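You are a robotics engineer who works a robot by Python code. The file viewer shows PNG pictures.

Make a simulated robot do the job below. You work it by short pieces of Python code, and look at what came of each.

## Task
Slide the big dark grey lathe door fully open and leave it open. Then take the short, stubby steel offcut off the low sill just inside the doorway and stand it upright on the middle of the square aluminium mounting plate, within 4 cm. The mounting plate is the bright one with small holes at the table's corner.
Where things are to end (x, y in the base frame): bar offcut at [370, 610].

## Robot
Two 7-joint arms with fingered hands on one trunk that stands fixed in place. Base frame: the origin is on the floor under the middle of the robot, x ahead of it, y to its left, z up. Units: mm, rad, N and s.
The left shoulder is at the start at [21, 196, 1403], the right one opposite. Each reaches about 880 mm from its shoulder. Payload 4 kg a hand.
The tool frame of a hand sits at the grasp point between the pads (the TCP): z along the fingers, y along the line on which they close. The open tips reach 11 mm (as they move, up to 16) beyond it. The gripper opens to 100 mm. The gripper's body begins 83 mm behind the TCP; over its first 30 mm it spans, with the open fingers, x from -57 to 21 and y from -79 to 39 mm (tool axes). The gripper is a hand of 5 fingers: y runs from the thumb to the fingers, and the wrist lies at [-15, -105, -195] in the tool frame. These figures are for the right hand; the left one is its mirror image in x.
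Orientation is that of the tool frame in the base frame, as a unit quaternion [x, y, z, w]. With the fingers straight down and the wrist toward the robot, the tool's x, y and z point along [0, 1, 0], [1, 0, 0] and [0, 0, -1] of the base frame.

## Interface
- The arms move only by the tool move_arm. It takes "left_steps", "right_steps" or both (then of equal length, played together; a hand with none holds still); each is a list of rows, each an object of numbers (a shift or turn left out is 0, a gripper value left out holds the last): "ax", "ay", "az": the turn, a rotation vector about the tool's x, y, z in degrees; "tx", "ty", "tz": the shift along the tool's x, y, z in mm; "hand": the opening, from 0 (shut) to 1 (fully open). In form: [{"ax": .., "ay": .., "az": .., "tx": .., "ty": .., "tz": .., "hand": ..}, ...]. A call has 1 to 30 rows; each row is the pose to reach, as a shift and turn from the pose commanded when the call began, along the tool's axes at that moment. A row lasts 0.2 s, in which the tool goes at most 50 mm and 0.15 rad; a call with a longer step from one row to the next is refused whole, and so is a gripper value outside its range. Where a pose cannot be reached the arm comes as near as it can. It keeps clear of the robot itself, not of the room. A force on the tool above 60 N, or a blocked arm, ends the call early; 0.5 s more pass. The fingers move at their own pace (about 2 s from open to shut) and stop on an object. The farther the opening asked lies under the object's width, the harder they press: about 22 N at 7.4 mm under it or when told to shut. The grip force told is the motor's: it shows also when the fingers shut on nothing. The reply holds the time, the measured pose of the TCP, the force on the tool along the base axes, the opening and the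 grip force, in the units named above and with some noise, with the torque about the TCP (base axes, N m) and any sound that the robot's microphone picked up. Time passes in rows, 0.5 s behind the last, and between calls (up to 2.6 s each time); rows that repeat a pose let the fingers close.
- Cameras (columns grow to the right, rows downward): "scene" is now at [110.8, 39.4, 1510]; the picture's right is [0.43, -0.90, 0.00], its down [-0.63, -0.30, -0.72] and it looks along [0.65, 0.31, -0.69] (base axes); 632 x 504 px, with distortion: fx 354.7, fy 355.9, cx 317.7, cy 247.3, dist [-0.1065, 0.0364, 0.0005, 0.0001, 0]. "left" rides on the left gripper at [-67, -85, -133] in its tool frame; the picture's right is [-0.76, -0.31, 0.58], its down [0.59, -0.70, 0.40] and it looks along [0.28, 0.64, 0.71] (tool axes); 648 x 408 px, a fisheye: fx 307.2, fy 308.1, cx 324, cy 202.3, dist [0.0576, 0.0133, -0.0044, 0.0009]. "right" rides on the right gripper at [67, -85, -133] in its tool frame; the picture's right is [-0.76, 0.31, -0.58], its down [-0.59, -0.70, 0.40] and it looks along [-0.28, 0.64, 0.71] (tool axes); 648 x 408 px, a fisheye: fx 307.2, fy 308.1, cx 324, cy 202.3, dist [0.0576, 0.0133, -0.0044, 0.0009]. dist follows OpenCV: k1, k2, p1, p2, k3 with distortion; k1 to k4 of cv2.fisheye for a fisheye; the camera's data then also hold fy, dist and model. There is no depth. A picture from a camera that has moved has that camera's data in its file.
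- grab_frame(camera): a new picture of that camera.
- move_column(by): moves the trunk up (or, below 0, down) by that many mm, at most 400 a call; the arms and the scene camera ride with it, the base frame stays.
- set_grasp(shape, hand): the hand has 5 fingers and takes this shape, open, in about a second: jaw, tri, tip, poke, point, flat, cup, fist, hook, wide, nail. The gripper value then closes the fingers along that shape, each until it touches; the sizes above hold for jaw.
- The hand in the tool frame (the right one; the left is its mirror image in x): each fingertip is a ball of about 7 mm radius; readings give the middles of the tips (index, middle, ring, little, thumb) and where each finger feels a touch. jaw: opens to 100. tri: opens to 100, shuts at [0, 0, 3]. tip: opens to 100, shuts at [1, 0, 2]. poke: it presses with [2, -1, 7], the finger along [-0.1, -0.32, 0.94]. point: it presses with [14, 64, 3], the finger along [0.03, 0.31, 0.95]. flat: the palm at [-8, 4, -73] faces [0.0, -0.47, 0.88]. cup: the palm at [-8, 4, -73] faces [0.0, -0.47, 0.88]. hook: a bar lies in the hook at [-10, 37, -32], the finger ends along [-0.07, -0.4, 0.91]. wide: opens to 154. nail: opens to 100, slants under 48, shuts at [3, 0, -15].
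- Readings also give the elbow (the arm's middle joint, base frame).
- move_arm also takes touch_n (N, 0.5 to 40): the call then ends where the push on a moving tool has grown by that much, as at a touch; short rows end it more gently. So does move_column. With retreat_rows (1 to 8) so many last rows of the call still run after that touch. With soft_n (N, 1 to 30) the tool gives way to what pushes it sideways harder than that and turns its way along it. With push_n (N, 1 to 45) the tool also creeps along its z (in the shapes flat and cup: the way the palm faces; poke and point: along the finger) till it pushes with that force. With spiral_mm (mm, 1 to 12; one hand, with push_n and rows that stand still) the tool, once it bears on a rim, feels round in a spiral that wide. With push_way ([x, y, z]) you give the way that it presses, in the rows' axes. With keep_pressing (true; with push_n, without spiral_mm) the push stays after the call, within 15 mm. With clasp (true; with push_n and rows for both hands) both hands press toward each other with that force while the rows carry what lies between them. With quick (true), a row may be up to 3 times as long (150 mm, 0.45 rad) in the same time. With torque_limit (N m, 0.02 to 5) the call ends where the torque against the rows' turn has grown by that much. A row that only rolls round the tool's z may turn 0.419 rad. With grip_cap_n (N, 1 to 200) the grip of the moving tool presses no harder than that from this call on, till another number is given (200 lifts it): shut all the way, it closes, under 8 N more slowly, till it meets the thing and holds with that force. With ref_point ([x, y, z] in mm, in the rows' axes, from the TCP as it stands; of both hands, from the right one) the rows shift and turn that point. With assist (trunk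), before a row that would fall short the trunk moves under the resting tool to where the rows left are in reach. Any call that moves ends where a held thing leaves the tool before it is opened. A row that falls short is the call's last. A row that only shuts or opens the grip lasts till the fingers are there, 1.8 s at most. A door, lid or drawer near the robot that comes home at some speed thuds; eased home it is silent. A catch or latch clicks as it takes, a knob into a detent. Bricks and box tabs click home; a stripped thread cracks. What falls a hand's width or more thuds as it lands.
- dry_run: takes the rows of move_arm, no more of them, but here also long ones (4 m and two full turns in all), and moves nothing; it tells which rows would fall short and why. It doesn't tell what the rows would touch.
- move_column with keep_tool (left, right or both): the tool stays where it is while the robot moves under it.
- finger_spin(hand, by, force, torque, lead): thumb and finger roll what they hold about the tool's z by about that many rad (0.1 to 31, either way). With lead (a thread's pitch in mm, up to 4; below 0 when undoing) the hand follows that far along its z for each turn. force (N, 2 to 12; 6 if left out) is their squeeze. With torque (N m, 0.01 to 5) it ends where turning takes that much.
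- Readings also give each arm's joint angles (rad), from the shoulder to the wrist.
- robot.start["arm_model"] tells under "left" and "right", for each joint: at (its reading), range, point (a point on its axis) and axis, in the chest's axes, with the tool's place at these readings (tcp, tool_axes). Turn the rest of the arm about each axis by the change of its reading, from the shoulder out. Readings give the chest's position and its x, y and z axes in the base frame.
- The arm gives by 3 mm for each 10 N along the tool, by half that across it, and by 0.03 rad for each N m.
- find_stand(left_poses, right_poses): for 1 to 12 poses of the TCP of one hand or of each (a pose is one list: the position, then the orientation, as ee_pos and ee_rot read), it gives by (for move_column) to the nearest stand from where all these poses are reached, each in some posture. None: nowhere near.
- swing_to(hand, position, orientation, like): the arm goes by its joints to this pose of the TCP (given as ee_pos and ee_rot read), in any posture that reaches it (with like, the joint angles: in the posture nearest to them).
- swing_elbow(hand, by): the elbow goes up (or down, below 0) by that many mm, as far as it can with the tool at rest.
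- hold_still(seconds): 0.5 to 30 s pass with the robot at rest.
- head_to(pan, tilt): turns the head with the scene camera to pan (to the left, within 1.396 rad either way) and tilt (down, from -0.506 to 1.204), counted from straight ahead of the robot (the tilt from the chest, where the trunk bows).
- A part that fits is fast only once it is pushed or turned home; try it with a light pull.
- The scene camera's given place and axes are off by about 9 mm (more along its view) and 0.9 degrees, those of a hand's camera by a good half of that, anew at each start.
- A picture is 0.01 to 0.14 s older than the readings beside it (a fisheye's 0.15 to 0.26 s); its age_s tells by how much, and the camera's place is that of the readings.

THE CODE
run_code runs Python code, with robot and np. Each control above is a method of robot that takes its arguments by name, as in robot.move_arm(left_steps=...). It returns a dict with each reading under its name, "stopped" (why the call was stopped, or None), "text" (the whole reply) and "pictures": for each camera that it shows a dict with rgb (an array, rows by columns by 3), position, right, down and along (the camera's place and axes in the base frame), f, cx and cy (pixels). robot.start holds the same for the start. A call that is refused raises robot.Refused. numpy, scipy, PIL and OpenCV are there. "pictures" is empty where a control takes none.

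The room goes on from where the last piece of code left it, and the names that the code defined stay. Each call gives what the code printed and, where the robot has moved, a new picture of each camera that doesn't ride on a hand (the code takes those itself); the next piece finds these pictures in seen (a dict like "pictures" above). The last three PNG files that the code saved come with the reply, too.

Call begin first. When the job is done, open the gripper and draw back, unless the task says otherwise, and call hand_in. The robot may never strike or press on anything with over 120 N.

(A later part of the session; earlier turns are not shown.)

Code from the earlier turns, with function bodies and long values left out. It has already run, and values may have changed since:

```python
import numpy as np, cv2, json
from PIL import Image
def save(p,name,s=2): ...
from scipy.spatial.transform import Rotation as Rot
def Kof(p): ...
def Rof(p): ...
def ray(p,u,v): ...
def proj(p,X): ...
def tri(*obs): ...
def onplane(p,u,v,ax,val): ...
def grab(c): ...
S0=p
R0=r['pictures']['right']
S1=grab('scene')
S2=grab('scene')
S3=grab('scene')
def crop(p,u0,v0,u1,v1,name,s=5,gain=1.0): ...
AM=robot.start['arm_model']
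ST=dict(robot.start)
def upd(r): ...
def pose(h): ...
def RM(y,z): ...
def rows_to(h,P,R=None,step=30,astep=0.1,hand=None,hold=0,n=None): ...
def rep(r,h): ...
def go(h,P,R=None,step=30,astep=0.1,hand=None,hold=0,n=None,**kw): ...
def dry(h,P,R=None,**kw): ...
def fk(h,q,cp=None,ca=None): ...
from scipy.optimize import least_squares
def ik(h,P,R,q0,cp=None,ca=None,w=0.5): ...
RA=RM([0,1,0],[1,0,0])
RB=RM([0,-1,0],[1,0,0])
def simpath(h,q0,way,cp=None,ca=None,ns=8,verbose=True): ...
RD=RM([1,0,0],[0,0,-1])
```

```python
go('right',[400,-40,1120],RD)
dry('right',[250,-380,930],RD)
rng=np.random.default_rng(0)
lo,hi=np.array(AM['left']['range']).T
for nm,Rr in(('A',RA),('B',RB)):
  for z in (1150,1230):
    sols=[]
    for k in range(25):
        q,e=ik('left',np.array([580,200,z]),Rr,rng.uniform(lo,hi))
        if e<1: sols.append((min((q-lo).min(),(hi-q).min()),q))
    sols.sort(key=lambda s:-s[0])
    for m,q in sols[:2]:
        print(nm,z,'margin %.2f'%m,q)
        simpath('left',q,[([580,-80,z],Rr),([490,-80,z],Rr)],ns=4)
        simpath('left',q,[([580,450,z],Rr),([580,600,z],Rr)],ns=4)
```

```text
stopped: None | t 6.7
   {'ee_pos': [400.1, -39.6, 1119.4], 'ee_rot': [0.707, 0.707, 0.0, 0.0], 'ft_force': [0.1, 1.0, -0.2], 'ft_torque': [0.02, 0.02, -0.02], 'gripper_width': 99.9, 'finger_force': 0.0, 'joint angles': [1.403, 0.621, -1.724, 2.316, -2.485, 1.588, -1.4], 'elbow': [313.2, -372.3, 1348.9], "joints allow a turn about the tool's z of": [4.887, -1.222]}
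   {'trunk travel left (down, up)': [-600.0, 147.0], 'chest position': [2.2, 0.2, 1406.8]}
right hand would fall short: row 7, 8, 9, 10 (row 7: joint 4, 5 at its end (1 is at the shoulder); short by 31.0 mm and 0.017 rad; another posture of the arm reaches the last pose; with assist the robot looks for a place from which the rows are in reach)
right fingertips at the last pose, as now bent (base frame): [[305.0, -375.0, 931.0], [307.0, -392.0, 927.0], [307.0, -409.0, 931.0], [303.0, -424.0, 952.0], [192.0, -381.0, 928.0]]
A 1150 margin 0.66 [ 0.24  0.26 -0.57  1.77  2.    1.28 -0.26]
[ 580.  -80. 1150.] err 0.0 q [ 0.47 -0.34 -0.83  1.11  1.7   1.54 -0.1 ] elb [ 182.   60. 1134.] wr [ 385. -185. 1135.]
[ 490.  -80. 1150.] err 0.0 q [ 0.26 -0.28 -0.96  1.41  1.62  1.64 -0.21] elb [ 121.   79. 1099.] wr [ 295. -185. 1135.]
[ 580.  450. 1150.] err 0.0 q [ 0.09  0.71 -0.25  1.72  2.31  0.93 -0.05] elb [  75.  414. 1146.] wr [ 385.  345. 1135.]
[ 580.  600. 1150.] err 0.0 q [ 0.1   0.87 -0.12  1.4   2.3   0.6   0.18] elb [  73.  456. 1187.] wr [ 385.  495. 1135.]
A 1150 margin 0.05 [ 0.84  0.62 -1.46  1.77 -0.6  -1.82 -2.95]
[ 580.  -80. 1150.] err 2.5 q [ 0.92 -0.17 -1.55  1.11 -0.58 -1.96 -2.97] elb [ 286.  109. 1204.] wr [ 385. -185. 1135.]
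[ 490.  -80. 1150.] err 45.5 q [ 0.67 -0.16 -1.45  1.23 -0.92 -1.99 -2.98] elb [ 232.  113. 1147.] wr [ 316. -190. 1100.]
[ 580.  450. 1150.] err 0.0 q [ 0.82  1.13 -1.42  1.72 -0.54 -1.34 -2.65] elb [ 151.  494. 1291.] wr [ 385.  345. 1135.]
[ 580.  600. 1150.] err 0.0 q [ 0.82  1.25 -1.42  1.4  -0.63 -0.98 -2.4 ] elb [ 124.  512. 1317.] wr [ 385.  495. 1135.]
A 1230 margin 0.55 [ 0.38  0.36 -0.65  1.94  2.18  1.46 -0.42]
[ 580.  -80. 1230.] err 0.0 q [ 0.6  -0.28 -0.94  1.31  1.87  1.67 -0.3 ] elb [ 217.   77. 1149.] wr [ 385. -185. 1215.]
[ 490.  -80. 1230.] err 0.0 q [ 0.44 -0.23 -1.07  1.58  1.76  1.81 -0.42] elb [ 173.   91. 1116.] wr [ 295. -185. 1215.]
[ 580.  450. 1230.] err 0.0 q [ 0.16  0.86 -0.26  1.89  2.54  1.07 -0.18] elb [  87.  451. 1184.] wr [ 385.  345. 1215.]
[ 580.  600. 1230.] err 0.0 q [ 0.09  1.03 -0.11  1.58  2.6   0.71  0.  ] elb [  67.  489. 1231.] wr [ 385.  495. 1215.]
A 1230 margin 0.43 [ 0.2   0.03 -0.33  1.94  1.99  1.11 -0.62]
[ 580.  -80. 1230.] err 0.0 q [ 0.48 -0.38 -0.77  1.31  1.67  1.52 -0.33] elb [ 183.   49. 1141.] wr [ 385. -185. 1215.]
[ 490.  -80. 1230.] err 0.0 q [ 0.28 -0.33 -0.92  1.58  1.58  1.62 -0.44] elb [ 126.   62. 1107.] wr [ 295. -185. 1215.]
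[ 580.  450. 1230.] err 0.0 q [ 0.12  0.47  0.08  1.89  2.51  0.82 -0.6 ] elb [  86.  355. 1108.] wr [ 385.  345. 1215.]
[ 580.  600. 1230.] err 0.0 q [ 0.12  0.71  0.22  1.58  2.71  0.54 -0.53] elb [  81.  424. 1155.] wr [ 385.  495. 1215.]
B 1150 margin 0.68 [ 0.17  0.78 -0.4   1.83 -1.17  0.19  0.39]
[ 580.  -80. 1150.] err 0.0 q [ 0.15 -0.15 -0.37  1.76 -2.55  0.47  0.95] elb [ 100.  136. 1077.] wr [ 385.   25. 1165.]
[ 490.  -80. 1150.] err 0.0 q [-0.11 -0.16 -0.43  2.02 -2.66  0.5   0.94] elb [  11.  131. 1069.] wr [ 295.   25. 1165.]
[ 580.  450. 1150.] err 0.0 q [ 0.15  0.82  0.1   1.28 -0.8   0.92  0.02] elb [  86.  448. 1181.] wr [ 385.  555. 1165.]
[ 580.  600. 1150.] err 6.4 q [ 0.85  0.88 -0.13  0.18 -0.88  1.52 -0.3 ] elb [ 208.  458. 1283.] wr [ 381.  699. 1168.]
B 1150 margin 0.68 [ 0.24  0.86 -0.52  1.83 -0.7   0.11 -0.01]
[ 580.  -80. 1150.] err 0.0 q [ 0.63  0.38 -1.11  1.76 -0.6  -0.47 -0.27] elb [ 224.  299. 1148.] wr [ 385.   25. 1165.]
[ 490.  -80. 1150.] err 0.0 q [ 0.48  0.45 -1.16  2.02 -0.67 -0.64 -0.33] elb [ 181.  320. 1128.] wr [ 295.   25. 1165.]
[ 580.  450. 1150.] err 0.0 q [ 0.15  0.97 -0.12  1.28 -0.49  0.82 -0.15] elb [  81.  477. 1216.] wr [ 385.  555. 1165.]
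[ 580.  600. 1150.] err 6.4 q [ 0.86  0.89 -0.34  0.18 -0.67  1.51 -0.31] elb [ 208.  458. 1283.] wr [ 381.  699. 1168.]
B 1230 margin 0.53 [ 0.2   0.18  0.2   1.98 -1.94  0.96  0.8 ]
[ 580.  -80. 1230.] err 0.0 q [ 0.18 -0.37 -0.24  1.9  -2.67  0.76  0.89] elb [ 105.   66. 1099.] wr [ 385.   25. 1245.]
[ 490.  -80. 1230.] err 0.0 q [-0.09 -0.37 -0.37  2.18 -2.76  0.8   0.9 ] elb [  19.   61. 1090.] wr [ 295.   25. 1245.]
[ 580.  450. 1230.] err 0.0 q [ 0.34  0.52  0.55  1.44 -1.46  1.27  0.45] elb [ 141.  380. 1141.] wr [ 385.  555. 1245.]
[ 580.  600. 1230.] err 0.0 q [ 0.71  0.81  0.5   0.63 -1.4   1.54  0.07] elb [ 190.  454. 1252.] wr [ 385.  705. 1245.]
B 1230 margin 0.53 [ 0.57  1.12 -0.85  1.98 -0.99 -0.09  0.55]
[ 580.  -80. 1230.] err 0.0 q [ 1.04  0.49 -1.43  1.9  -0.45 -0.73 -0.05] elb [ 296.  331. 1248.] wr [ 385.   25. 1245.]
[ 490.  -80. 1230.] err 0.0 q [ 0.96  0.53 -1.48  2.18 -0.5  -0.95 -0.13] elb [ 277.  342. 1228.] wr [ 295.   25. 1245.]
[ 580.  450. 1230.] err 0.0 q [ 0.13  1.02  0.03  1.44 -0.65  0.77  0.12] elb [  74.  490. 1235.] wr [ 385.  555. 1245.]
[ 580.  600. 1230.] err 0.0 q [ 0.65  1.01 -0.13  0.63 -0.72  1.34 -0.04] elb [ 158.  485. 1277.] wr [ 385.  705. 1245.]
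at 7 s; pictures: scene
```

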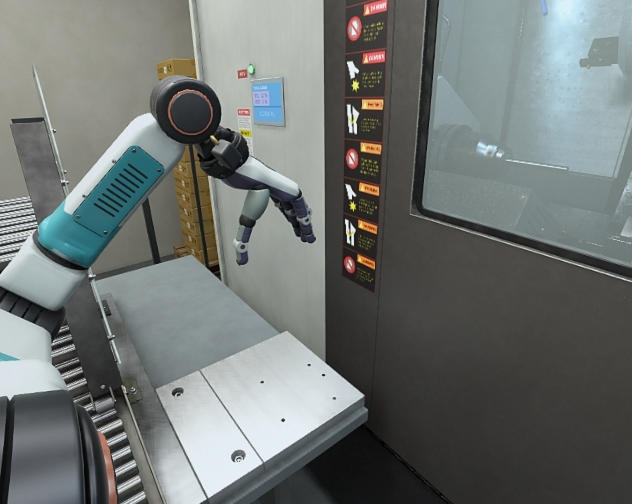

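```python
for P in ([300,-300,900],[300,-380,880],[330,-300,950],[350,-150,900],[280,-420,850]):
    print(P); dry('right',P,RD)
    simpath('right',ST['right_joint angles'],[(P,RD)])
```

```text
[300, -300, 900]
right hand would fall short: row 6, 7, 8, 9, 10, 11, 12 (row 6: joint 5 at its end (1 is at the shoulder); short by 21.0 mm and 0.0 rad; another posture of the arm reaches the last pose; with assist the robot looks for a place from which the rows are in reach)
right fingertips at the last pose, as now bent (base frame): [[355.0, -295.0, 901.0], [357.0, -312.0, 897.0], [357.0, -329.0, 901.0], [353.0, -344.0, 922.0], [242.0, -301.0, 898.0]]
[ 300. -300.  900.] err 25.6 q [-0.57  0.43  0.12  2.12 -2.81  0.91 -2.98] elb [-120. -342. 1129.] wr [ 195. -315. 1095.]
[300, -380, 880]
right hand would fall short: row 7, 8, 9, 10, 11 (row 7: joint 5 at its end (1 is at the shoulder); short by 20.0 mm and 0.017 rad; another posture of the arm reaches the last pose; with assist the robot looks for a place from which the rows are in reach)
right fingertips at the last pose, as now bent (base frame): [[355.0, -375.0, 881.0], [357.0, -392.0, 877.0], [357.0, -409.0, 881.0], [353.0, -424.0, 902.0], [242.0, -381.0, 878.0]]
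[ 300. -380.  880.] err 14.5 q [-0.61  0.65  0.16  1.94 -2.6   0.7  -2.98] elb [-109. -409. 1169.] wr [ 195. -395. 1075.]
[330, -300, 950]
right hand would fall short: row 7, 8, 9 (row 7: joint 5 at its end (1 is at the shoulder); short by 11.0 mm and 0.017 rad; another posture of the arm reaches the last pose; with assist the robot looks for a place from which the rows are in reach)
right fingertips at the last pose, as now bent (base frame): [[385.0, -295.0, 951.0], [387.0, -312.0, 947.0], [387.0, -329.0, 951.0], [383.0, -344.0, 972.0], [272.0, -301.0, 948.0]]
[ 330. -300.  950.] err 9.4 q [-0.47  0.51  0.12  2.21 -2.77  1.08 -2.91] elb [ -89. -366. 1128.] wr [ 225. -315. 1145.]
[350, -150, 900]
right hand would fall short: row 7, 8, 9 (row 7: joint 3, 5 at its end (1 is at the shoulder); short by 28.0 mm and 0.0 rad; another posture of the arm reaches the last pose; with assist the robot looks for a place from which the rows are in reach)
right fingertips at the last pose, as now bent (base frame): [[405.0, -146.0, 901.0], [407.0, -163.0, 897.0], [407.0, -180.0, 901.0], [403.0, -195.0, 922.0], [292.0, -151.0, 898.0]]
[ 350. -150.  900.] err 39.8 q [ 1.47  0.47 -2.55  2.06 -2.84  1.16 -0.86] elb [ 331. -337. 1350.] wr [ 272. -135. 1112.]
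[280, -420, 850]
right hand would fall short: row 7, 8, 9, 10, 11, 12 (row 7: joint 5 at its end (1 is at the shoulder); short by 29.0 mm and 0.0 rad; another posture of the arm reaches the last pose; with assist the robot looks for a place from which the rows are in reach)
right fingertips at the last pose, as now bent (base frame): [[335.0, -415.0, 851.0], [337.0, -432.0, 847.0], [337.0, -449.0, 851.0], [333.0, -464.0, 872.0], [222.0, -421.0, 848.0]]
[ 280. -420.  850.] err 14.5 q [-0.66  0.77  0.11  1.79 -2.51  0.5  -2.98] elb [-105. -438. 1197.] wr [ 175. -435. 1045.]
at 7 s; pictures: scene
```

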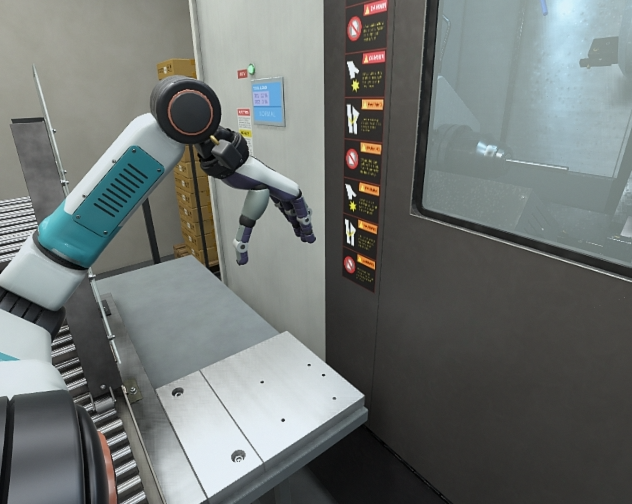

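```python
for yaw in (-30,-60,-90,30):
  for P in ([280,-420,950],[220,-480,1000]):
    Rr=Rot.from_euler('z',yaw,degrees=True)*RD
    print(yaw,P, robot.dry_run(right_steps=rows_to('right',P,Rr))['text'].split('\n')[0])
    simpath('right',ST['right_joint angles'],[(P,Rr)])
```

```text
-30 [280, -420, 950] right hand would fall short: row 8, 9, 10, 11, 12, 13, 14, 15 (row 8: joint 5 at its end (1 is at the shoulder); short by 10.0 mm and 0.017 rad; another posture of the arm reaches the last pose; with assist the robot looks for a place from which the rows are in reach)
[ 280. -420.  950.] err 22.0 q [-0.55  0.28  0.49  2.18 -2.84  1.14 -2.82] elb [-126. -303. 1115.] wr [ 180. -387. 1146.]
-30 [220, -480, 1000] right hand would fall short: row 5, 6, 7, 8, 9, 10, 11, 12, 13, 14, 15, 16, 17 (row 5: joint 4 at its end (1 is at the shoulder); short by 28.0 mm and 0.035 rad; another posture of the arm reaches the last pose; with assist the robot looks for a place from which the rows are in reach)
[ 220. -480. 1000.] err 24.4 q [ 1.83  2.24 -2.47  2.26 -2.8   0.77 -2.03] elb [-163. -478. 1333.] wr [ 121. -440. 1195.]
-60 [280, -420, 950] every row is in reach
[ 280. -420.  950.] err 4.7 q [ 1.54  1.35 -2.55  2.2  -2.84  1.29 -0.66] elb [ 114. -527. 1378.] wr [ 219. -336. 1147.]
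-60 [220, -480, 1000] right hand would fall short: row 5, 6, 7, 8, 9, 10, 11, 12, 13, 14, 15, 16, 17 (row 5: joint 4 at its end (1 is at the shoulder); short by 19.0 mm and 0.035 rad; another posture of the arm reaches the last pose; with assist the robot looks for a place from which the rows are in reach)
[ 220. -480. 1000.] err 23.2 q [ 1.83  2.01 -2.53  2.31 -2.84  1.21 -1.34] elb [ -97. -514. 1350.] wr [ 162. -404. 1203.]
-90 [280, -420, 950] every row is in reach
[ 280. -420.  950.] err 0.0 q [ 0.98  1.31 -1.82  2.12 -2.54  1.56 -0.44] elb [ 114. -520. 1335.] wr [ 265. -315. 1145.]
-90 [220, -480, 1000] right hand would fall short: row 6, 7, 8, 9, 10, 11, 12, 13 (row 6: joint 4 at its end (1 is at the shoulder); short by 20.0 mm and 0.052 rad; another posture of the arm reaches the last pose; with assist the robot looks for a place from which the rows are in reach)
[ 220. -480. 1000.] err 13.7 q [ 0.85  1.64 -1.7   2.28 -2.59  1.45 -0.56] elb [  25. -541. 1399.] wr [ 205. -375. 1195.]
30 [280, -420, 950] every row is in reach
[ 280. -420.  950.] err 0.0 q [ 0.38  1.66 -1.37  1.92 -2.84 -0.04 -2.29] elb [  27. -541. 1409.] wr [ 196. -486. 1145.]
30 [220, -480, 1000] right hand would fall short: row 5, 6, 7, 8, 9, 10, 11 (row 5: joint 4 at its end (1 is at the shoulder); short by 28.0 mm and 0.035 rad; another posture of the arm reaches the last pose; with assist the robot looks for a place from which the rows are in reach)
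[ 220. -480. 1000.] err 12.4 q [ 0.4   1.89 -1.5   1.94 -2.71 -0.28 -2.44] elb [  -6. -532. 1479.] wr [ 136. -546. 1195.]
at 7 s; pictures: scene
```

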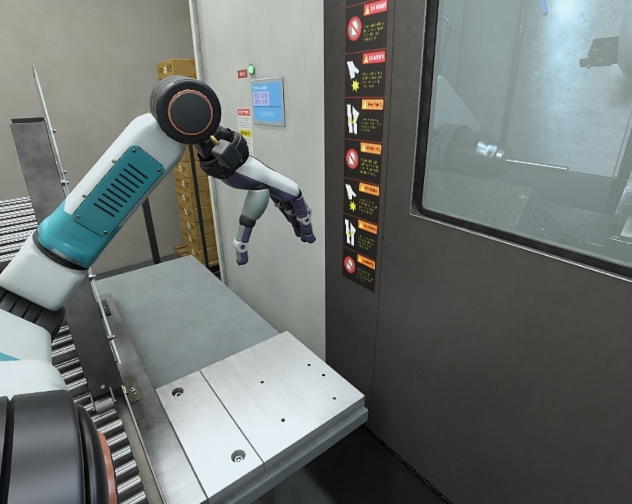

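```python
Rr=Rot.from_euler('z',-90,degrees=True)*RD
go('right',[270,-420,950],Rr)
upd(robot.head_to(pan=0.0,tilt=0.55)); S4=grab('scene'); save(S4,'a.png')
R1=grab('right'); save(R1,'b.png')
```

```text
stopped: None | t 10.4
   {'ee_pos': [269.1, -423.3, 950.5], 'ee_rot': [1.0, -0.001, 0.001, -0.001], 'ft_force': [0.7, 0.0, 0.2], 'ft_torque': [-0.01, -0.01, 0.03], 'gripper_width': 99.9, 'finger_force': 0.0, 'joint angles': [0.922, 1.34, -1.782, 2.143, -2.559, 1.557, -0.442], 'elbow': [103.3, -525.6, 1336.9], "joints allow a turn about the tool's z of": [6.283, -0.349]}
   {'trunk travel left (down, up)': [-600.0, 147.0], 'chest position': [2.2, 0.3, 1406.8]}
at 12 s; pictures: scene, a.png, b.png
```

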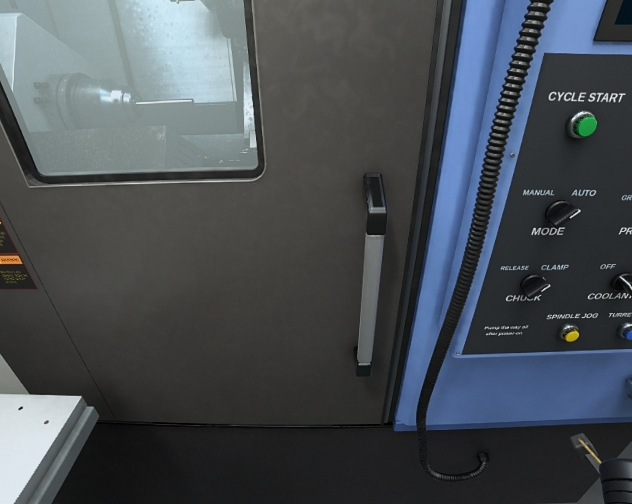

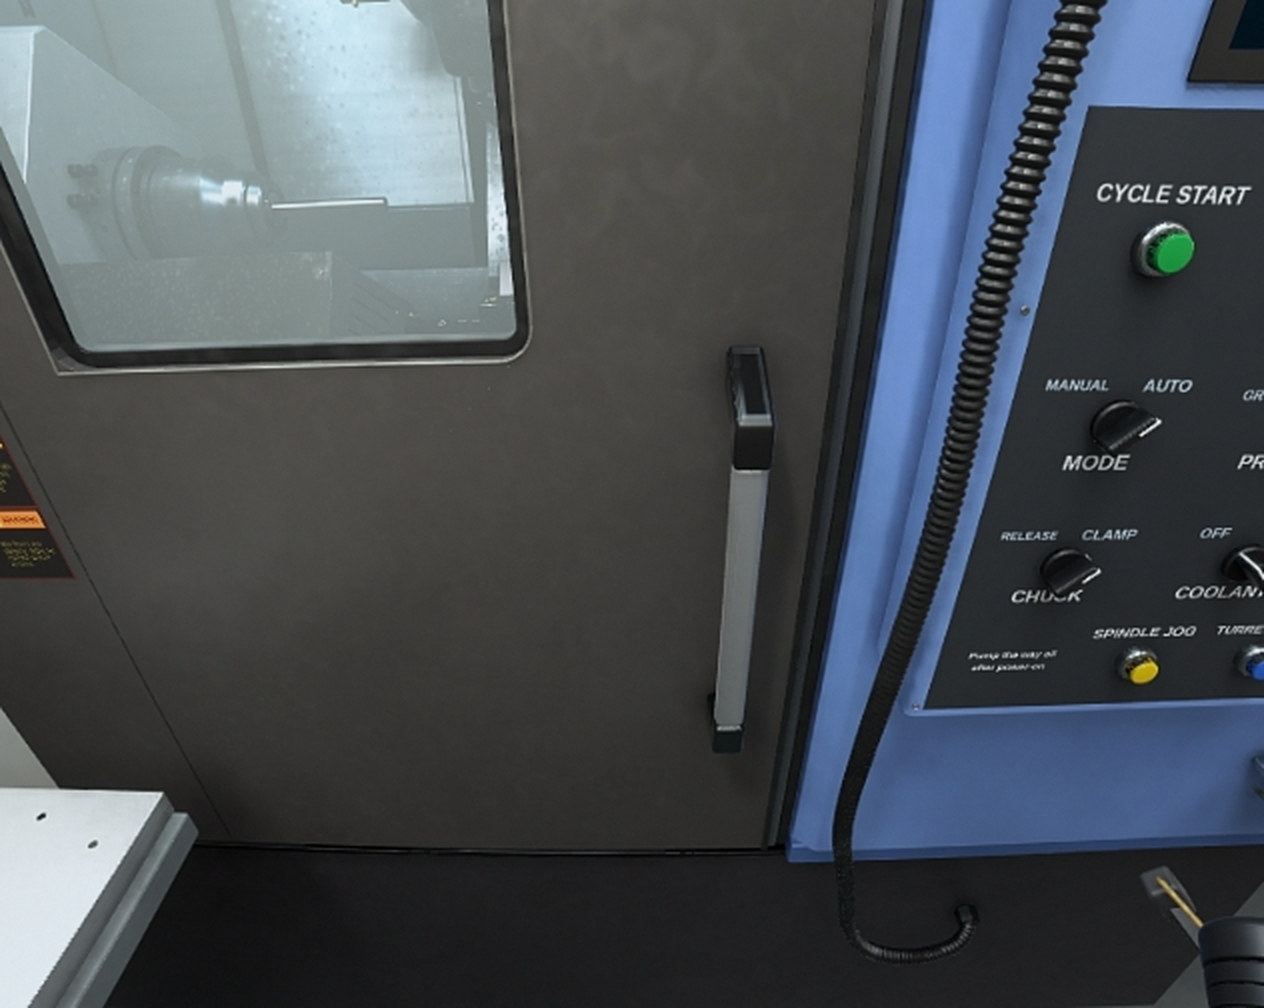

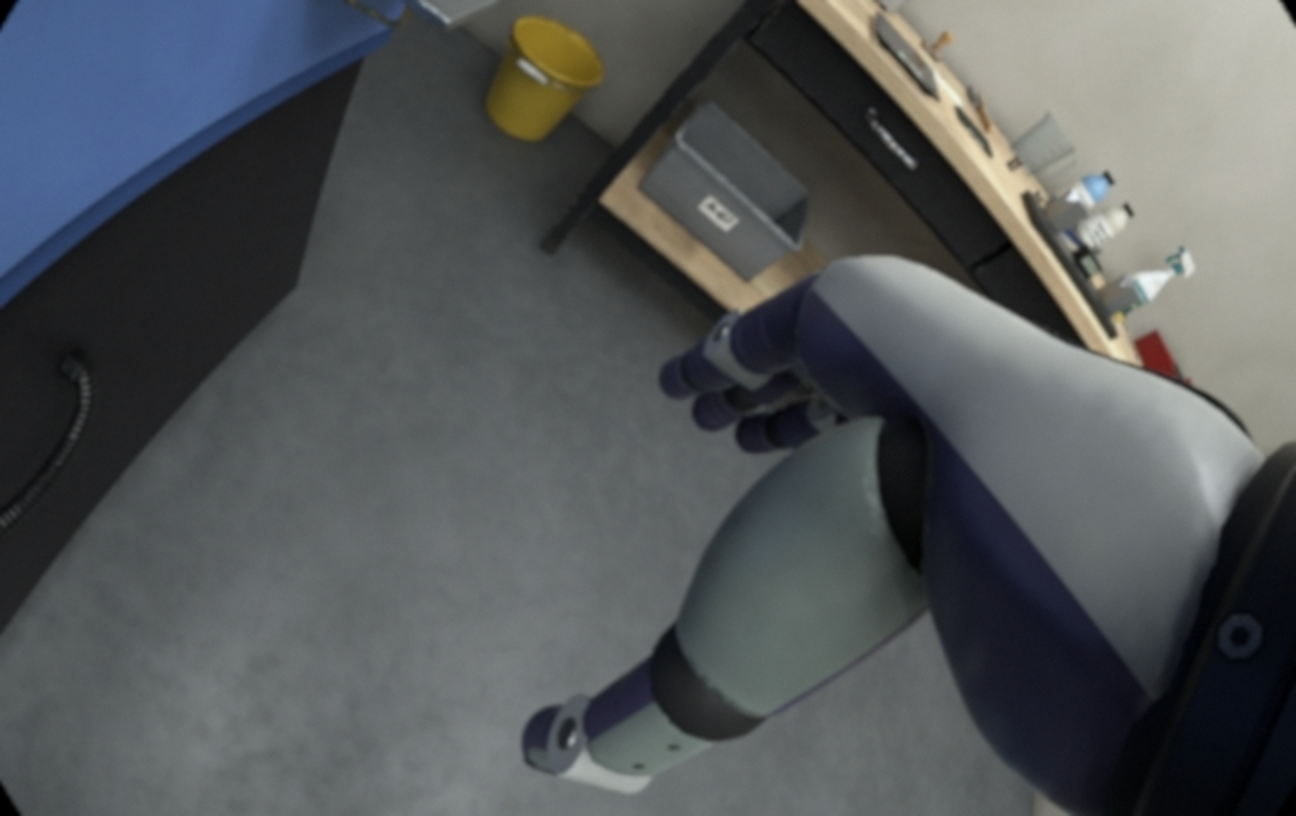

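```python
q0=np.array(ST['left_joint angles'])
def swingsim(h,q0,q1,n=8):
    for s in np.linspace(0,1,n+1):
        p_,R_,pts=fk(h,q0+(q1-q0)*s); print('  %.2f'%s,p_.round(),'elb',pts[3].round(),'wr',pts[5].round())
for P in ([470,300,1220],[450,400,1220]):
    q1,e=ik('left',np.array(P),RB,np.array([0.2,1.1,-0.4,1.9,-0.6,0.5,0])); print(P,q1,e); swingsim('left',q0,q1)
```

```text
[470, 300, 1220] [-0.48  1.04  0.24  2.14 -0.61  0.27  0.07] 0.002200535920230105
  0.00 [ 341.  485. 1340.] elb [   2.  530. 1321.] wr [ 236.  500. 1535.]
  0.12 [ 392.  517. 1326.] elb [   0.  527. 1311.] wr [ 255.  496. 1500.]
  0.25 [ 433.  542. 1321.] elb [  -3.  524. 1301.] wr [ 270.  489. 1462.]
  0.38 [ 466.  552. 1323.] elb [  -6.  520. 1292.] wr [ 281.  480. 1424.]
  0.50 [ 490.  539. 1325.] elb [ -10.  516. 1282.] wr [ 288.  469. 1385.]
  0.62 [ 507.  502. 1321.] elb [ -14.  512. 1272.] wr [ 291.  456. 1346.]
  0.75 [ 512.  445. 1305.] elb [ -19.  507. 1263.] wr [ 290.  441. 1307.]
  0.88 [ 501.  374. 1271.] elb [ -24.  502. 1254.] wr [ 284.  424. 1270.]
  1.00 [ 470.  300. 1220.] elb [ -30.  496. 1245.] wr [ 275.  405. 1235.]
[450, 400, 1220] [-0.56  0.91  0.54  1.94 -0.66  0.66  0.13] 0.002036101703346448
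  0.00 [ 341.  485. 1340.] elb [   2.  530. 1321.] wr [ 236.  500. 1535.]
  0.12 [ 396.  530. 1337.] elb [  -4.  525. 1308.] wr [ 248.  508. 1501.]
  0.25 [ 435.  573. 1345.] elb [ -10.  521. 1294.] wr [ 258.  515. 1466.]
  0.38 [ 460.  598. 1358.] elb [ -17.  515. 1282.] wr [ 265.  519. 1428.]
  0.50 [ 476.  599. 1369.] elb [ -25.  509. 1269.] wr [ 269.  521. 1390.]
  0.62 [ 485.  573. 1367.] elb [ -34.  502. 1258.] wr [ 270.  521. 1351.]
  0.75 [ 488.  524. 1344.] elb [ -43.  494. 1246.] wr [ 268.  518. 1312.]
  0.88 [ 478.  462. 1294.] elb [ -52.  486. 1236.] wr [ 263.  513. 1273.]
  1.00 [ 450.  400. 1220.] elb [ -62.  477. 1226.] wr [ 255.  505. 1235.]
at 12 s; pictures: none, as the robot has not moved
```

```python
q1,e=ik('left',np.array([470,300,1220]),RB,np.array([0.1,1.1,-0.3,2.1,-0.6,0.2,0]))
r=upd(robot.swing_to(hand='left',position=[470,300,1220],orientation=list(RB.as_quat()),like=list(q1))); rep(r,'left')
dry('left',[490,100,1200],RB)
dry('left',[490,-80,1200],RB)
L1=grab('left'); save(L1,'a.png')
```

```text
stopped: None | t 15.3
   {'ee_pos': [469.8, 299.4, 1219.0], 'ee_rot': [0.706, -0.001, 0.708, 0.001], 'ft_force': [-0.4, -0.7, 0.1], 'ft_torque': [0.06, -0.01, -0.01], 'gripper_width': 99.5, 'finger_force': 0.1, 'joint angles': [-0.489, 1.065, 0.246, 2.145, -0.531, 0.262, -0.002], 'elbow': [-32.1, 501.6, 1246.7]}
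   {'trunk travel left (down, up)': [-600.0, 147.0], 'chest position': [1.3, -0.4, 1404.6]}
every row is in reach
left fingertips at the last pose, as now bent (base frame): [[491.0, 46.0, 1195.0], [495.0, 44.0, 1212.0], [491.0, 43.0, 1229.0], [470.0, 47.0, 1244.0], [494.0, 159.0, 1201.0]]
every row is in reach
left fingertips at the last pose, as now bent (base frame): [[491.0, -134.0, 1195.0], [495.0, -136.0, 1212.0], [491.0, -137.0, 1229.0], [470.0, -133.0, 1244.0], [494.0, -21.0, 1201.0]]
at 15 s; pictures: scene, a.png
```

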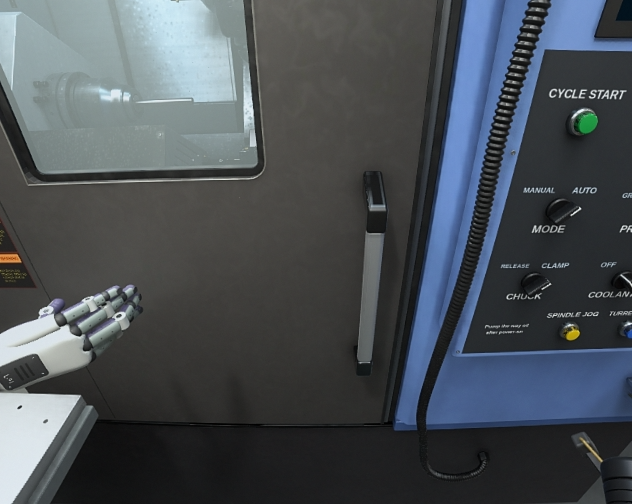

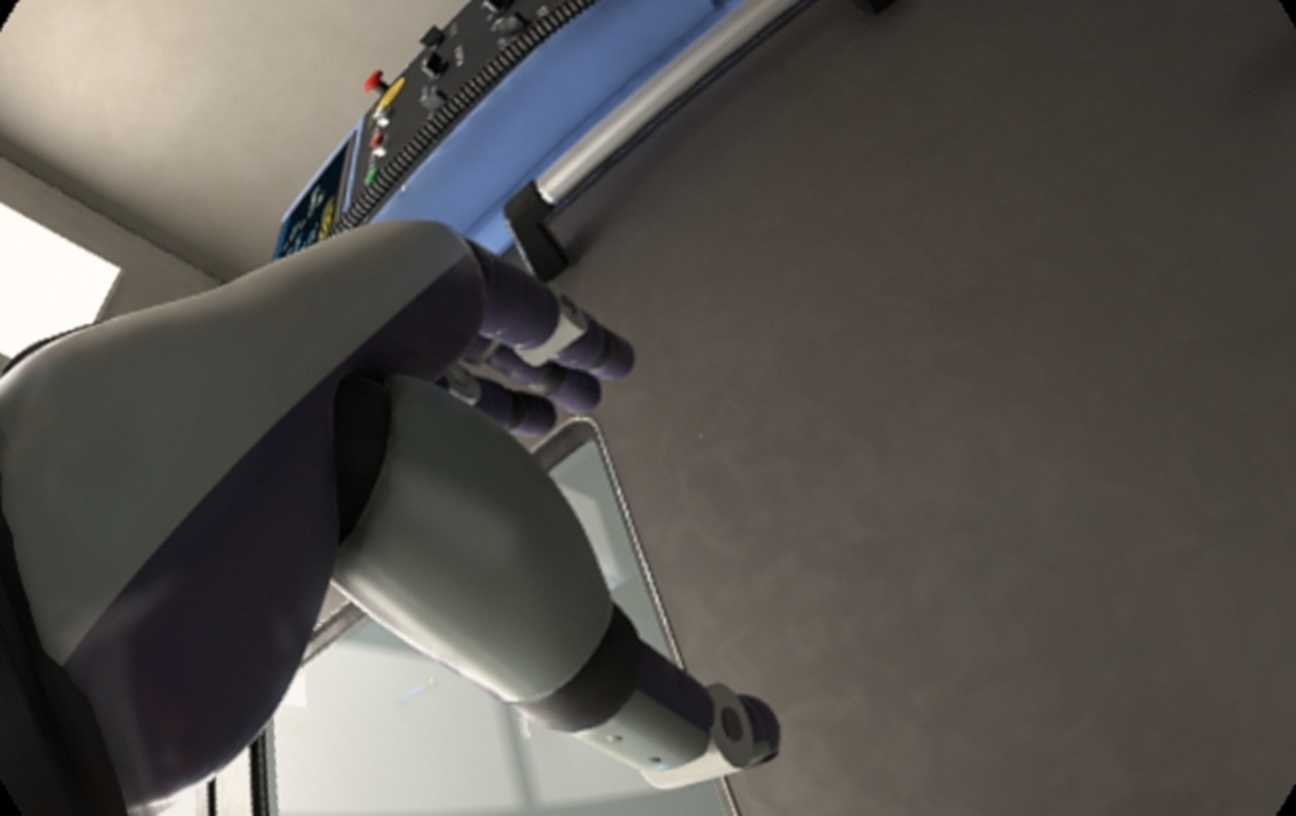

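```python
S5=seen['scene']
print('bar top front-left',tri((S5,364.5,233),(L1,268,90)))
go('left',[480,80,1190],RB)
L2=grab('left'); save(L2,'a.png')
go('left',[480,-75,1190],RB)
L3=grab('left'); save(L3,'b.png')
```

```text
bar top front-left (array([ 564.7,  -75.5, 1267.2]), [19.9, 19.9])
stopped: None | t 17.3
   {'ee_pos': [480.8, 81.6, 1190.5], 'ee_rot': [0.706, 0.001, 0.708, 0.0], 'ft_force': [-0.1, 0.3, 0.4], 'ft_torque': [0.0, -0.01, -0.01], 'gripper_width': 99.5, 'finger_force': 0.0, 'joint angles': [0.328, 0.911, -0.871, 2.288, -0.534, -0.438, -0.241], 'elbow': [115.6, 452.5, 1192.0], "joints allow a turn about the tool's z of": [2.967, -1.047]}
   {'trunk travel left (down, up)': [-600.0, 147.0], 'chest position': [1.5, -0.4, 1404.5]}
stopped: None | t 18.9
   {'ee_pos': [479.4, -76.5, 1188.3], 'ee_rot': [0.71, 0.002, 0.704, -0.001], 'ft_force': [0.2, -0.2, 0.6], 'ft_torque': [0.0, -0.05, 0.0], 'gripper_width': 99.5, 'finger_force': 0.1, 'joint angles': [0.501, 0.449, -1.115, 2.143, -0.503, -0.73, -0.496], 'elbow': [185.3, 319.2, 1125.3], "joints allow a turn about the tool's z of": [2.793, -0.524]}
   {'trunk travel left (down, up)': [-600.0, 147.0], 'chest position': [1.5, -0.4, 1404.5]}
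at 19 s; pictures: scene, a.png, b.png
```

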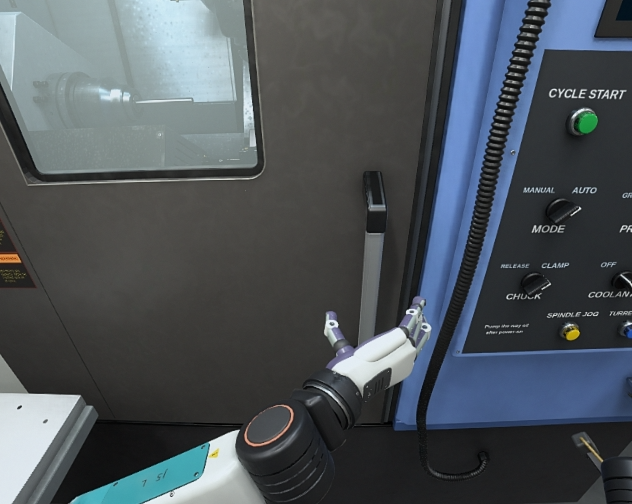

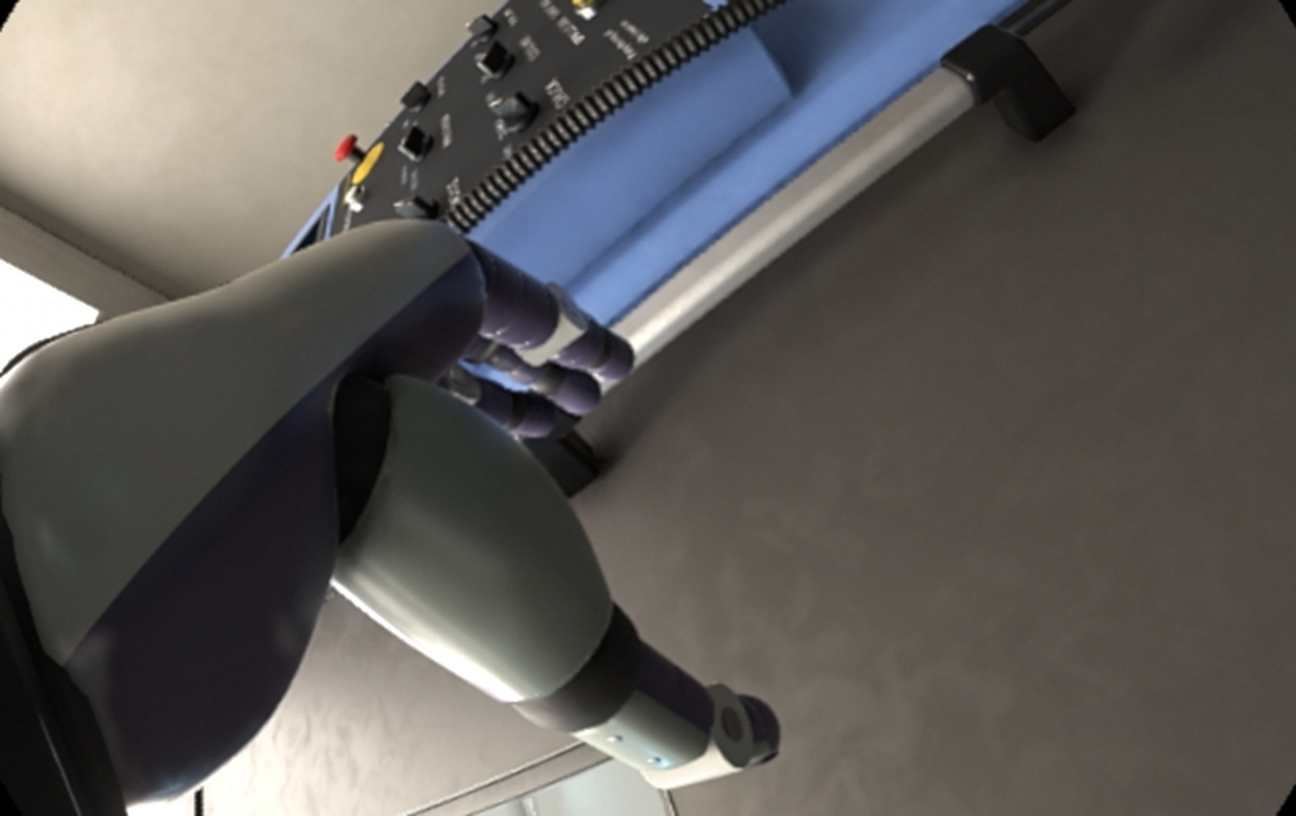

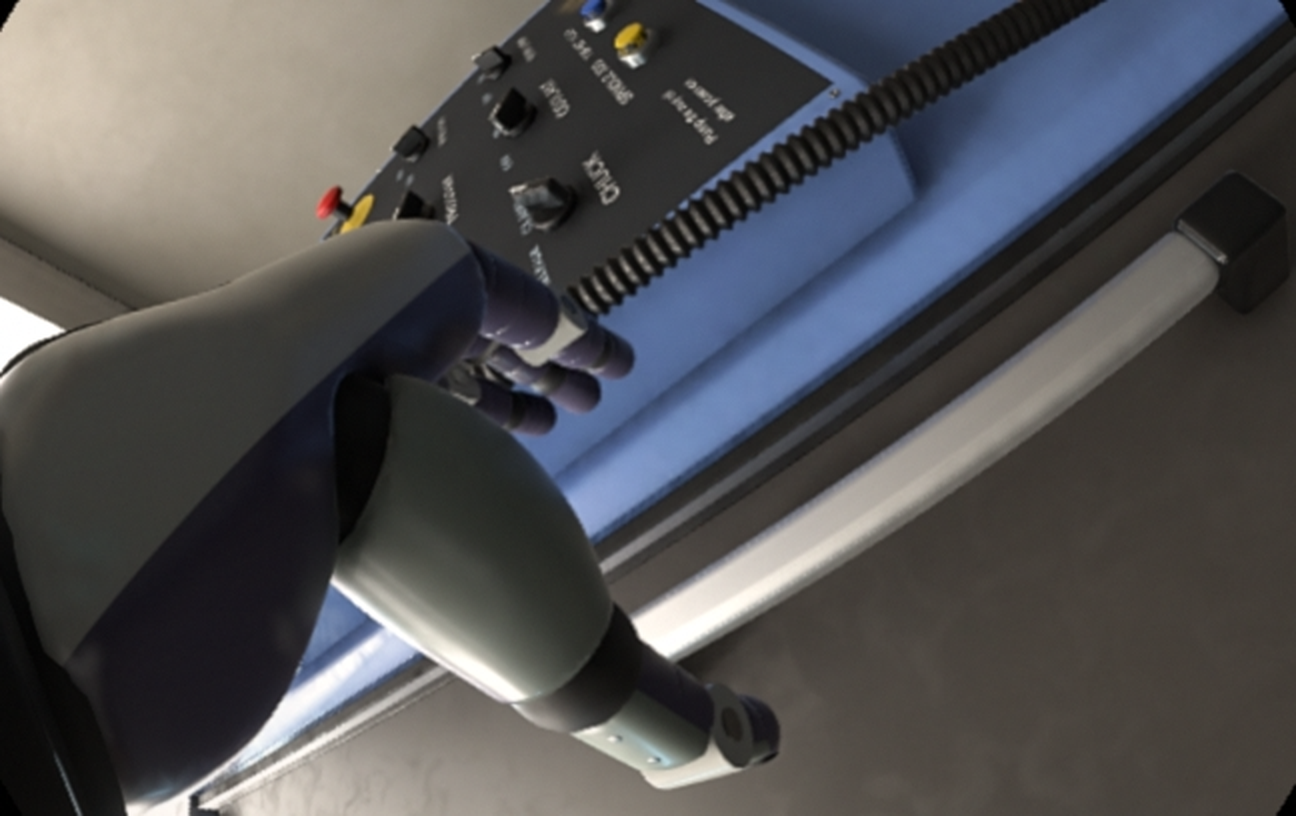

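```python
def bear(p,u,v):
    o,d=ray(p,u,v); return o[:2],np.arctan2(d[1],d[0])
obs={'L1':(L1,[(300,59),(308,69)]),'L2':(L2,[(390,96),(402,114)]),'L3':(L3,[(450,220),(468,253)]),'L3b':(L3,[(350,287),(364,313)]),'S5':(S5,[(362,300),(378.5,300)])}
for k,(p_,e) in obs.items():
    (o,a),(o,b)=bear(p_,*e[0]),bear(p_,*e[1]); print(k,o,np.degrees([a,b]),'y at x=575:',o[1]+np.tan((a+b)/2)*(575-o[0]),'width',abs(a-b)*np.linalg.norm(o-[575,-80]))
def tri2(ks):
    A=[];B=[]
    for k in ks:
        p_,e=obs[k];(o,a),(o,b)=bear(p_,*e[0]),bear(p_,*e[1]);m=(a+b)/2;n=np.array([-np.sin(m),np.cos(m)]);A.append(n);B.append(n@o)
    return np.linalg.lstsq(np.array(A),np.array(B),rcond=None)[0]
print(tri2(['L1','L2','L3']),tri2(['L2','L3']),tri2(['L1','L2','L3','S5']))
print('bracket foot',tri((L2,517,71),(L3,621,156),(L1,438,7)))
print('bracket front',tri((L2,486,39),(L3,613,131)))
print('panel screw',tri((L3,417,46),(S5,457.5,352.5)))
print('hose',tri((L3,417,66),(L2,340,23)))
```

```text
L1 [337.6 386.7] [-65.38 -63.09] y at x=575: -105.22677829011519 width 20.9461088966131
L2 [347.1 166.2] [-49.66 -45.76] y at x=575: -84.35719475655102 width 22.802096219440074
L3 [346.5   7.4] [-25.14 -18.47] y at x=575: -84.01583138170118 width 28.511068794266325
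L3b [346.5   7.4] [-25.15 -19.37] y at x=575: -86.13310235769754 width 24.691013465608965
S5 [128.6  -0.1] [ -9.21 -12.55] y at x=575: -85.89999841649532 width 26.477498188638023
[564.54 -78.2 ] [574.51 -83.82] [567.48 -82.11]
bracket foot (array([637.2, -71.7, 942.7]), [2.4, 3.3, 5.4])
bracket front (array([568.2, -71.7, 975.2]), [0.8, 0.8])
panel screw (array([ 552.3, -256.3, 1040.5]), [11.2, 11.2])
hose (array([ 504.9, -183.9, 1073. ]), [6.1, 6.1])
at 19 s; pictures: none, as the robot has not moved
```

```python
go('left',[520,-83,1190],RB,hand=0.8,hold=2)
go('left',[579,-83,1190],RB,step=10,touch_n=6)
L4=grab('left'); save(L4,'a.png')
```

```text
stopped: None | t 20.0
   {'ee_pos': [521.0, -84.2, 1190.8], 'ee_rot': [0.706, -0.001, 0.708, 0.003], 'ft_force': [-0.5, -0.3, 0.3], 'mean force': [0.13, 0.02, 0.09], 'ft_torque': [0.0, -0.05, 0.04], 'gripper_width': 80.9, 'finger_force': 0.1, 'joint angles': [0.572, 0.417, -1.096, 2.021, -0.452, -0.651, -0.483], 'elbow': [205.4, 311.4, 1137.1], "joints allow a turn about the tool's z of": [2.967, -0.524]}
   {'trunk travel left (down, up)': [-600.0, 147.0], 'chest position': [1.6, -0.5, 1404.5]}
stopped: None | t 22.8
   {'ee_pos': [579.4, -81.9, 1190.4], 'ee_rot': [0.706, -0.002, 0.708, -0.001], 'ft_force': [-1.0, -1.0, 0.1], 'ft_torque': [-0.02, -0.01, 0.0], 'gripper_width': 80.8, 'finger_force': 0.0, 'joint angles': [0.665, 0.384, -1.072, 1.85, -0.393, -0.548, -0.469], 'elbow': [236.2, 299.4, 1151.2], "joints allow a turn about the tool's z of": [3.316, -0.524]}
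   {'trunk travel left (down, up)': [-600.0, 147.0], 'chest position': [1.5, -0.5, 1404.5]}
at 23 s; pictures: scene, a.png
```

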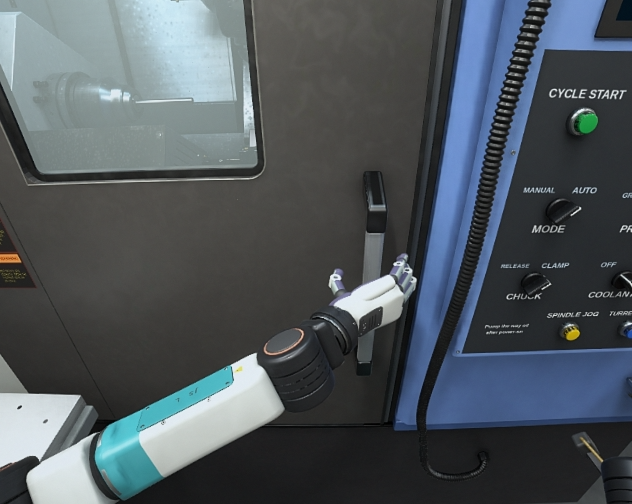

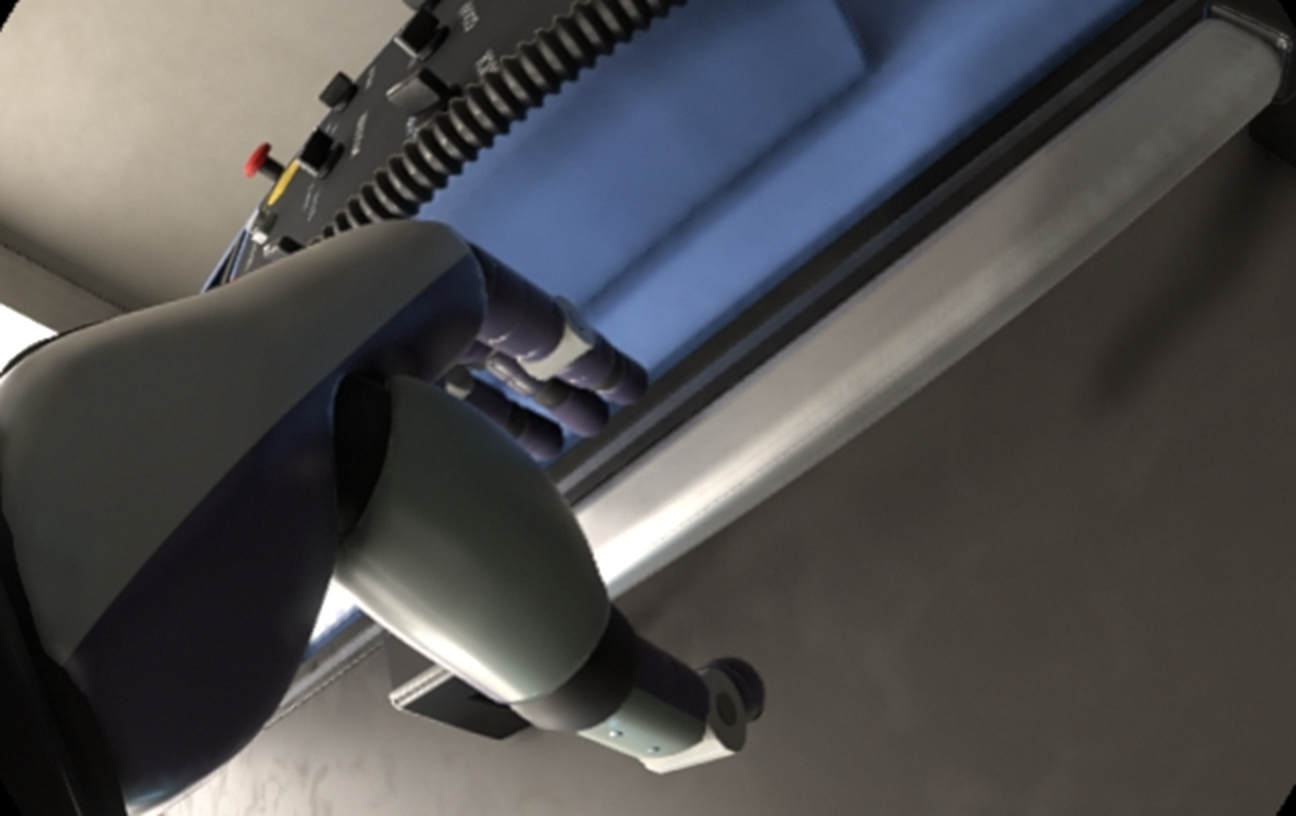

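```python
obs['L4']=(L4,[(400,173),(424,221)]); obs['L4b']=(L4,[(320,232),(345,274)])
for k in('L4','L4b'):
    p_,e=obs[k];(o,a),(o,b)=bear(p_,*e[0]),bear(p_,*e[1]); print(k,o,np.degrees([a,b]),'y at x=575:',o[1]+np.tan((a+b)/2)*(575-o[0]),'width',abs(a-b)*np.linalg.norm(o-[575,-80]))
print(tri2(['L3','L4']),tri2(['L2','L3','L4']),tri2(['L3b','L4b']),tri2(['L1','L2','L3','L4','S5']))
```

```text
L4 [445.4   4.5] [-37.65 -27.98] y at x=575: -79.08152904962252 width 26.11750568542111
L4b [445.4   4.5] [-37.92 -28.27] y at x=575: -79.97401673073705 width 26.0391536520173
[595.15 -92.08] [574.58 -82.1 ] [600.4  -96.53] [567.9  -80.61]
at 23 s; pictures: none, as the robot has not moved
```

```python
go('left',[585,-81.5,1190],RB,step=10,touch_n=6)
r=upd(robot.move_arm(left_steps=[dict(hand=0.0)]*3)); print(r['text'])
L5=grab('left'); save(L5,'a.png')
```

```text
stopped: None | t 24.0
   {'ee_pos': [583.1, -81.8, 1191.5], 'ee_rot': [0.706, -0.002, 0.708, -0.001], 'ft_force': [0.7, 0.5, -0.4], 'ft_torque': [0.0, 0.0, 0.01], 'gripper_width': 80.8, 'finger_force': 0.0, 'joint angles': [0.674, 0.382, -1.07, 1.834, -0.386, -0.539, -0.468], 'elbow': [235.1, 300.1, 1157.1], "joints allow a turn about the tool's z of": [3.316, -0.524]}
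   {'trunk travel left (down, up)': [-600.0, 147.0], 'chest position': [1.5, -0.4, 1404.5]}
clock: 28.1
left_ee_pos: [583.7, -83.0, 1190.8]
left_ee_rot: [0.707, -0.001, 0.707, -0.004]
left_ft_force: [-0.7, -2.8, 0.0]
left_mean force: [-0.18, -1.04, 0.01]
left_ft_torque: [0.21, -0.03, -0.06]
left_gripper_width: 24.5
left_finger_force: 21.7
left_shape: jaw
left_fingertips: [[-6.0, 22.9, 4.4], [10.7, 23.2, 4.2], [27.1, 22.7, 1.9], [43.5, 22.2, -11.0], [0.3, -11.9, 2.1]]
left_touch: [[-5.8, 17.6, 3.5], [11.2, 17.7, 3.6], [27.6, 18.1, 1.0], [43.3, 17.3, -9.1], [0.0, -8.5, 1.6]]
left_joint angles: [0.677, 0.38, -1.073, 1.834, -0.382, -0.546, -0.471]
left_elbow: [236.4, 302.2, 1154.1]
right_ee_pos: [269.2, -423.0, 951.1]
right_ee_rot: [1.0, 0.0, 0.001, -0.001]
right_ft_force: [-0.3, 0.1, 0.4]
right_mean force: [-0.16, 0.02, 0.04]
right_ft_torque: [-0.02, 0.0, -0.02]
right_gripper_width: 99.9
right_finger_force: 0.0
right_shape: jaw
right_fingertips: [[6.2, 55.1, 0.2], [-10.7, 57.1, 3.9], [-27.6, 56.9, 0.4], [-42.5, 52.8, -20.8], [0.2, -58.2, 2.5]]
right_joint angles: [0.986, 1.346, -1.845, 2.154, -2.55, 1.557, -0.435]
right_elbow: [104.4, -524.3, 1338.5]
left joints allow a turn about the tool's z of: [3.316, -0.524]
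trunk travel left (down, up): [-600.0, 147.0]
chest position: [1.5, -0.8, 1404.5]
chest axes: [[1.0, 0.0001, -0.0052], [-0.0001, 1.0, 0.0004], [0.0052, -0.0004, 1.0]]
head pan, tilt: [0.0, 0.548]
at 28 s; pictures: scene, a.png
```

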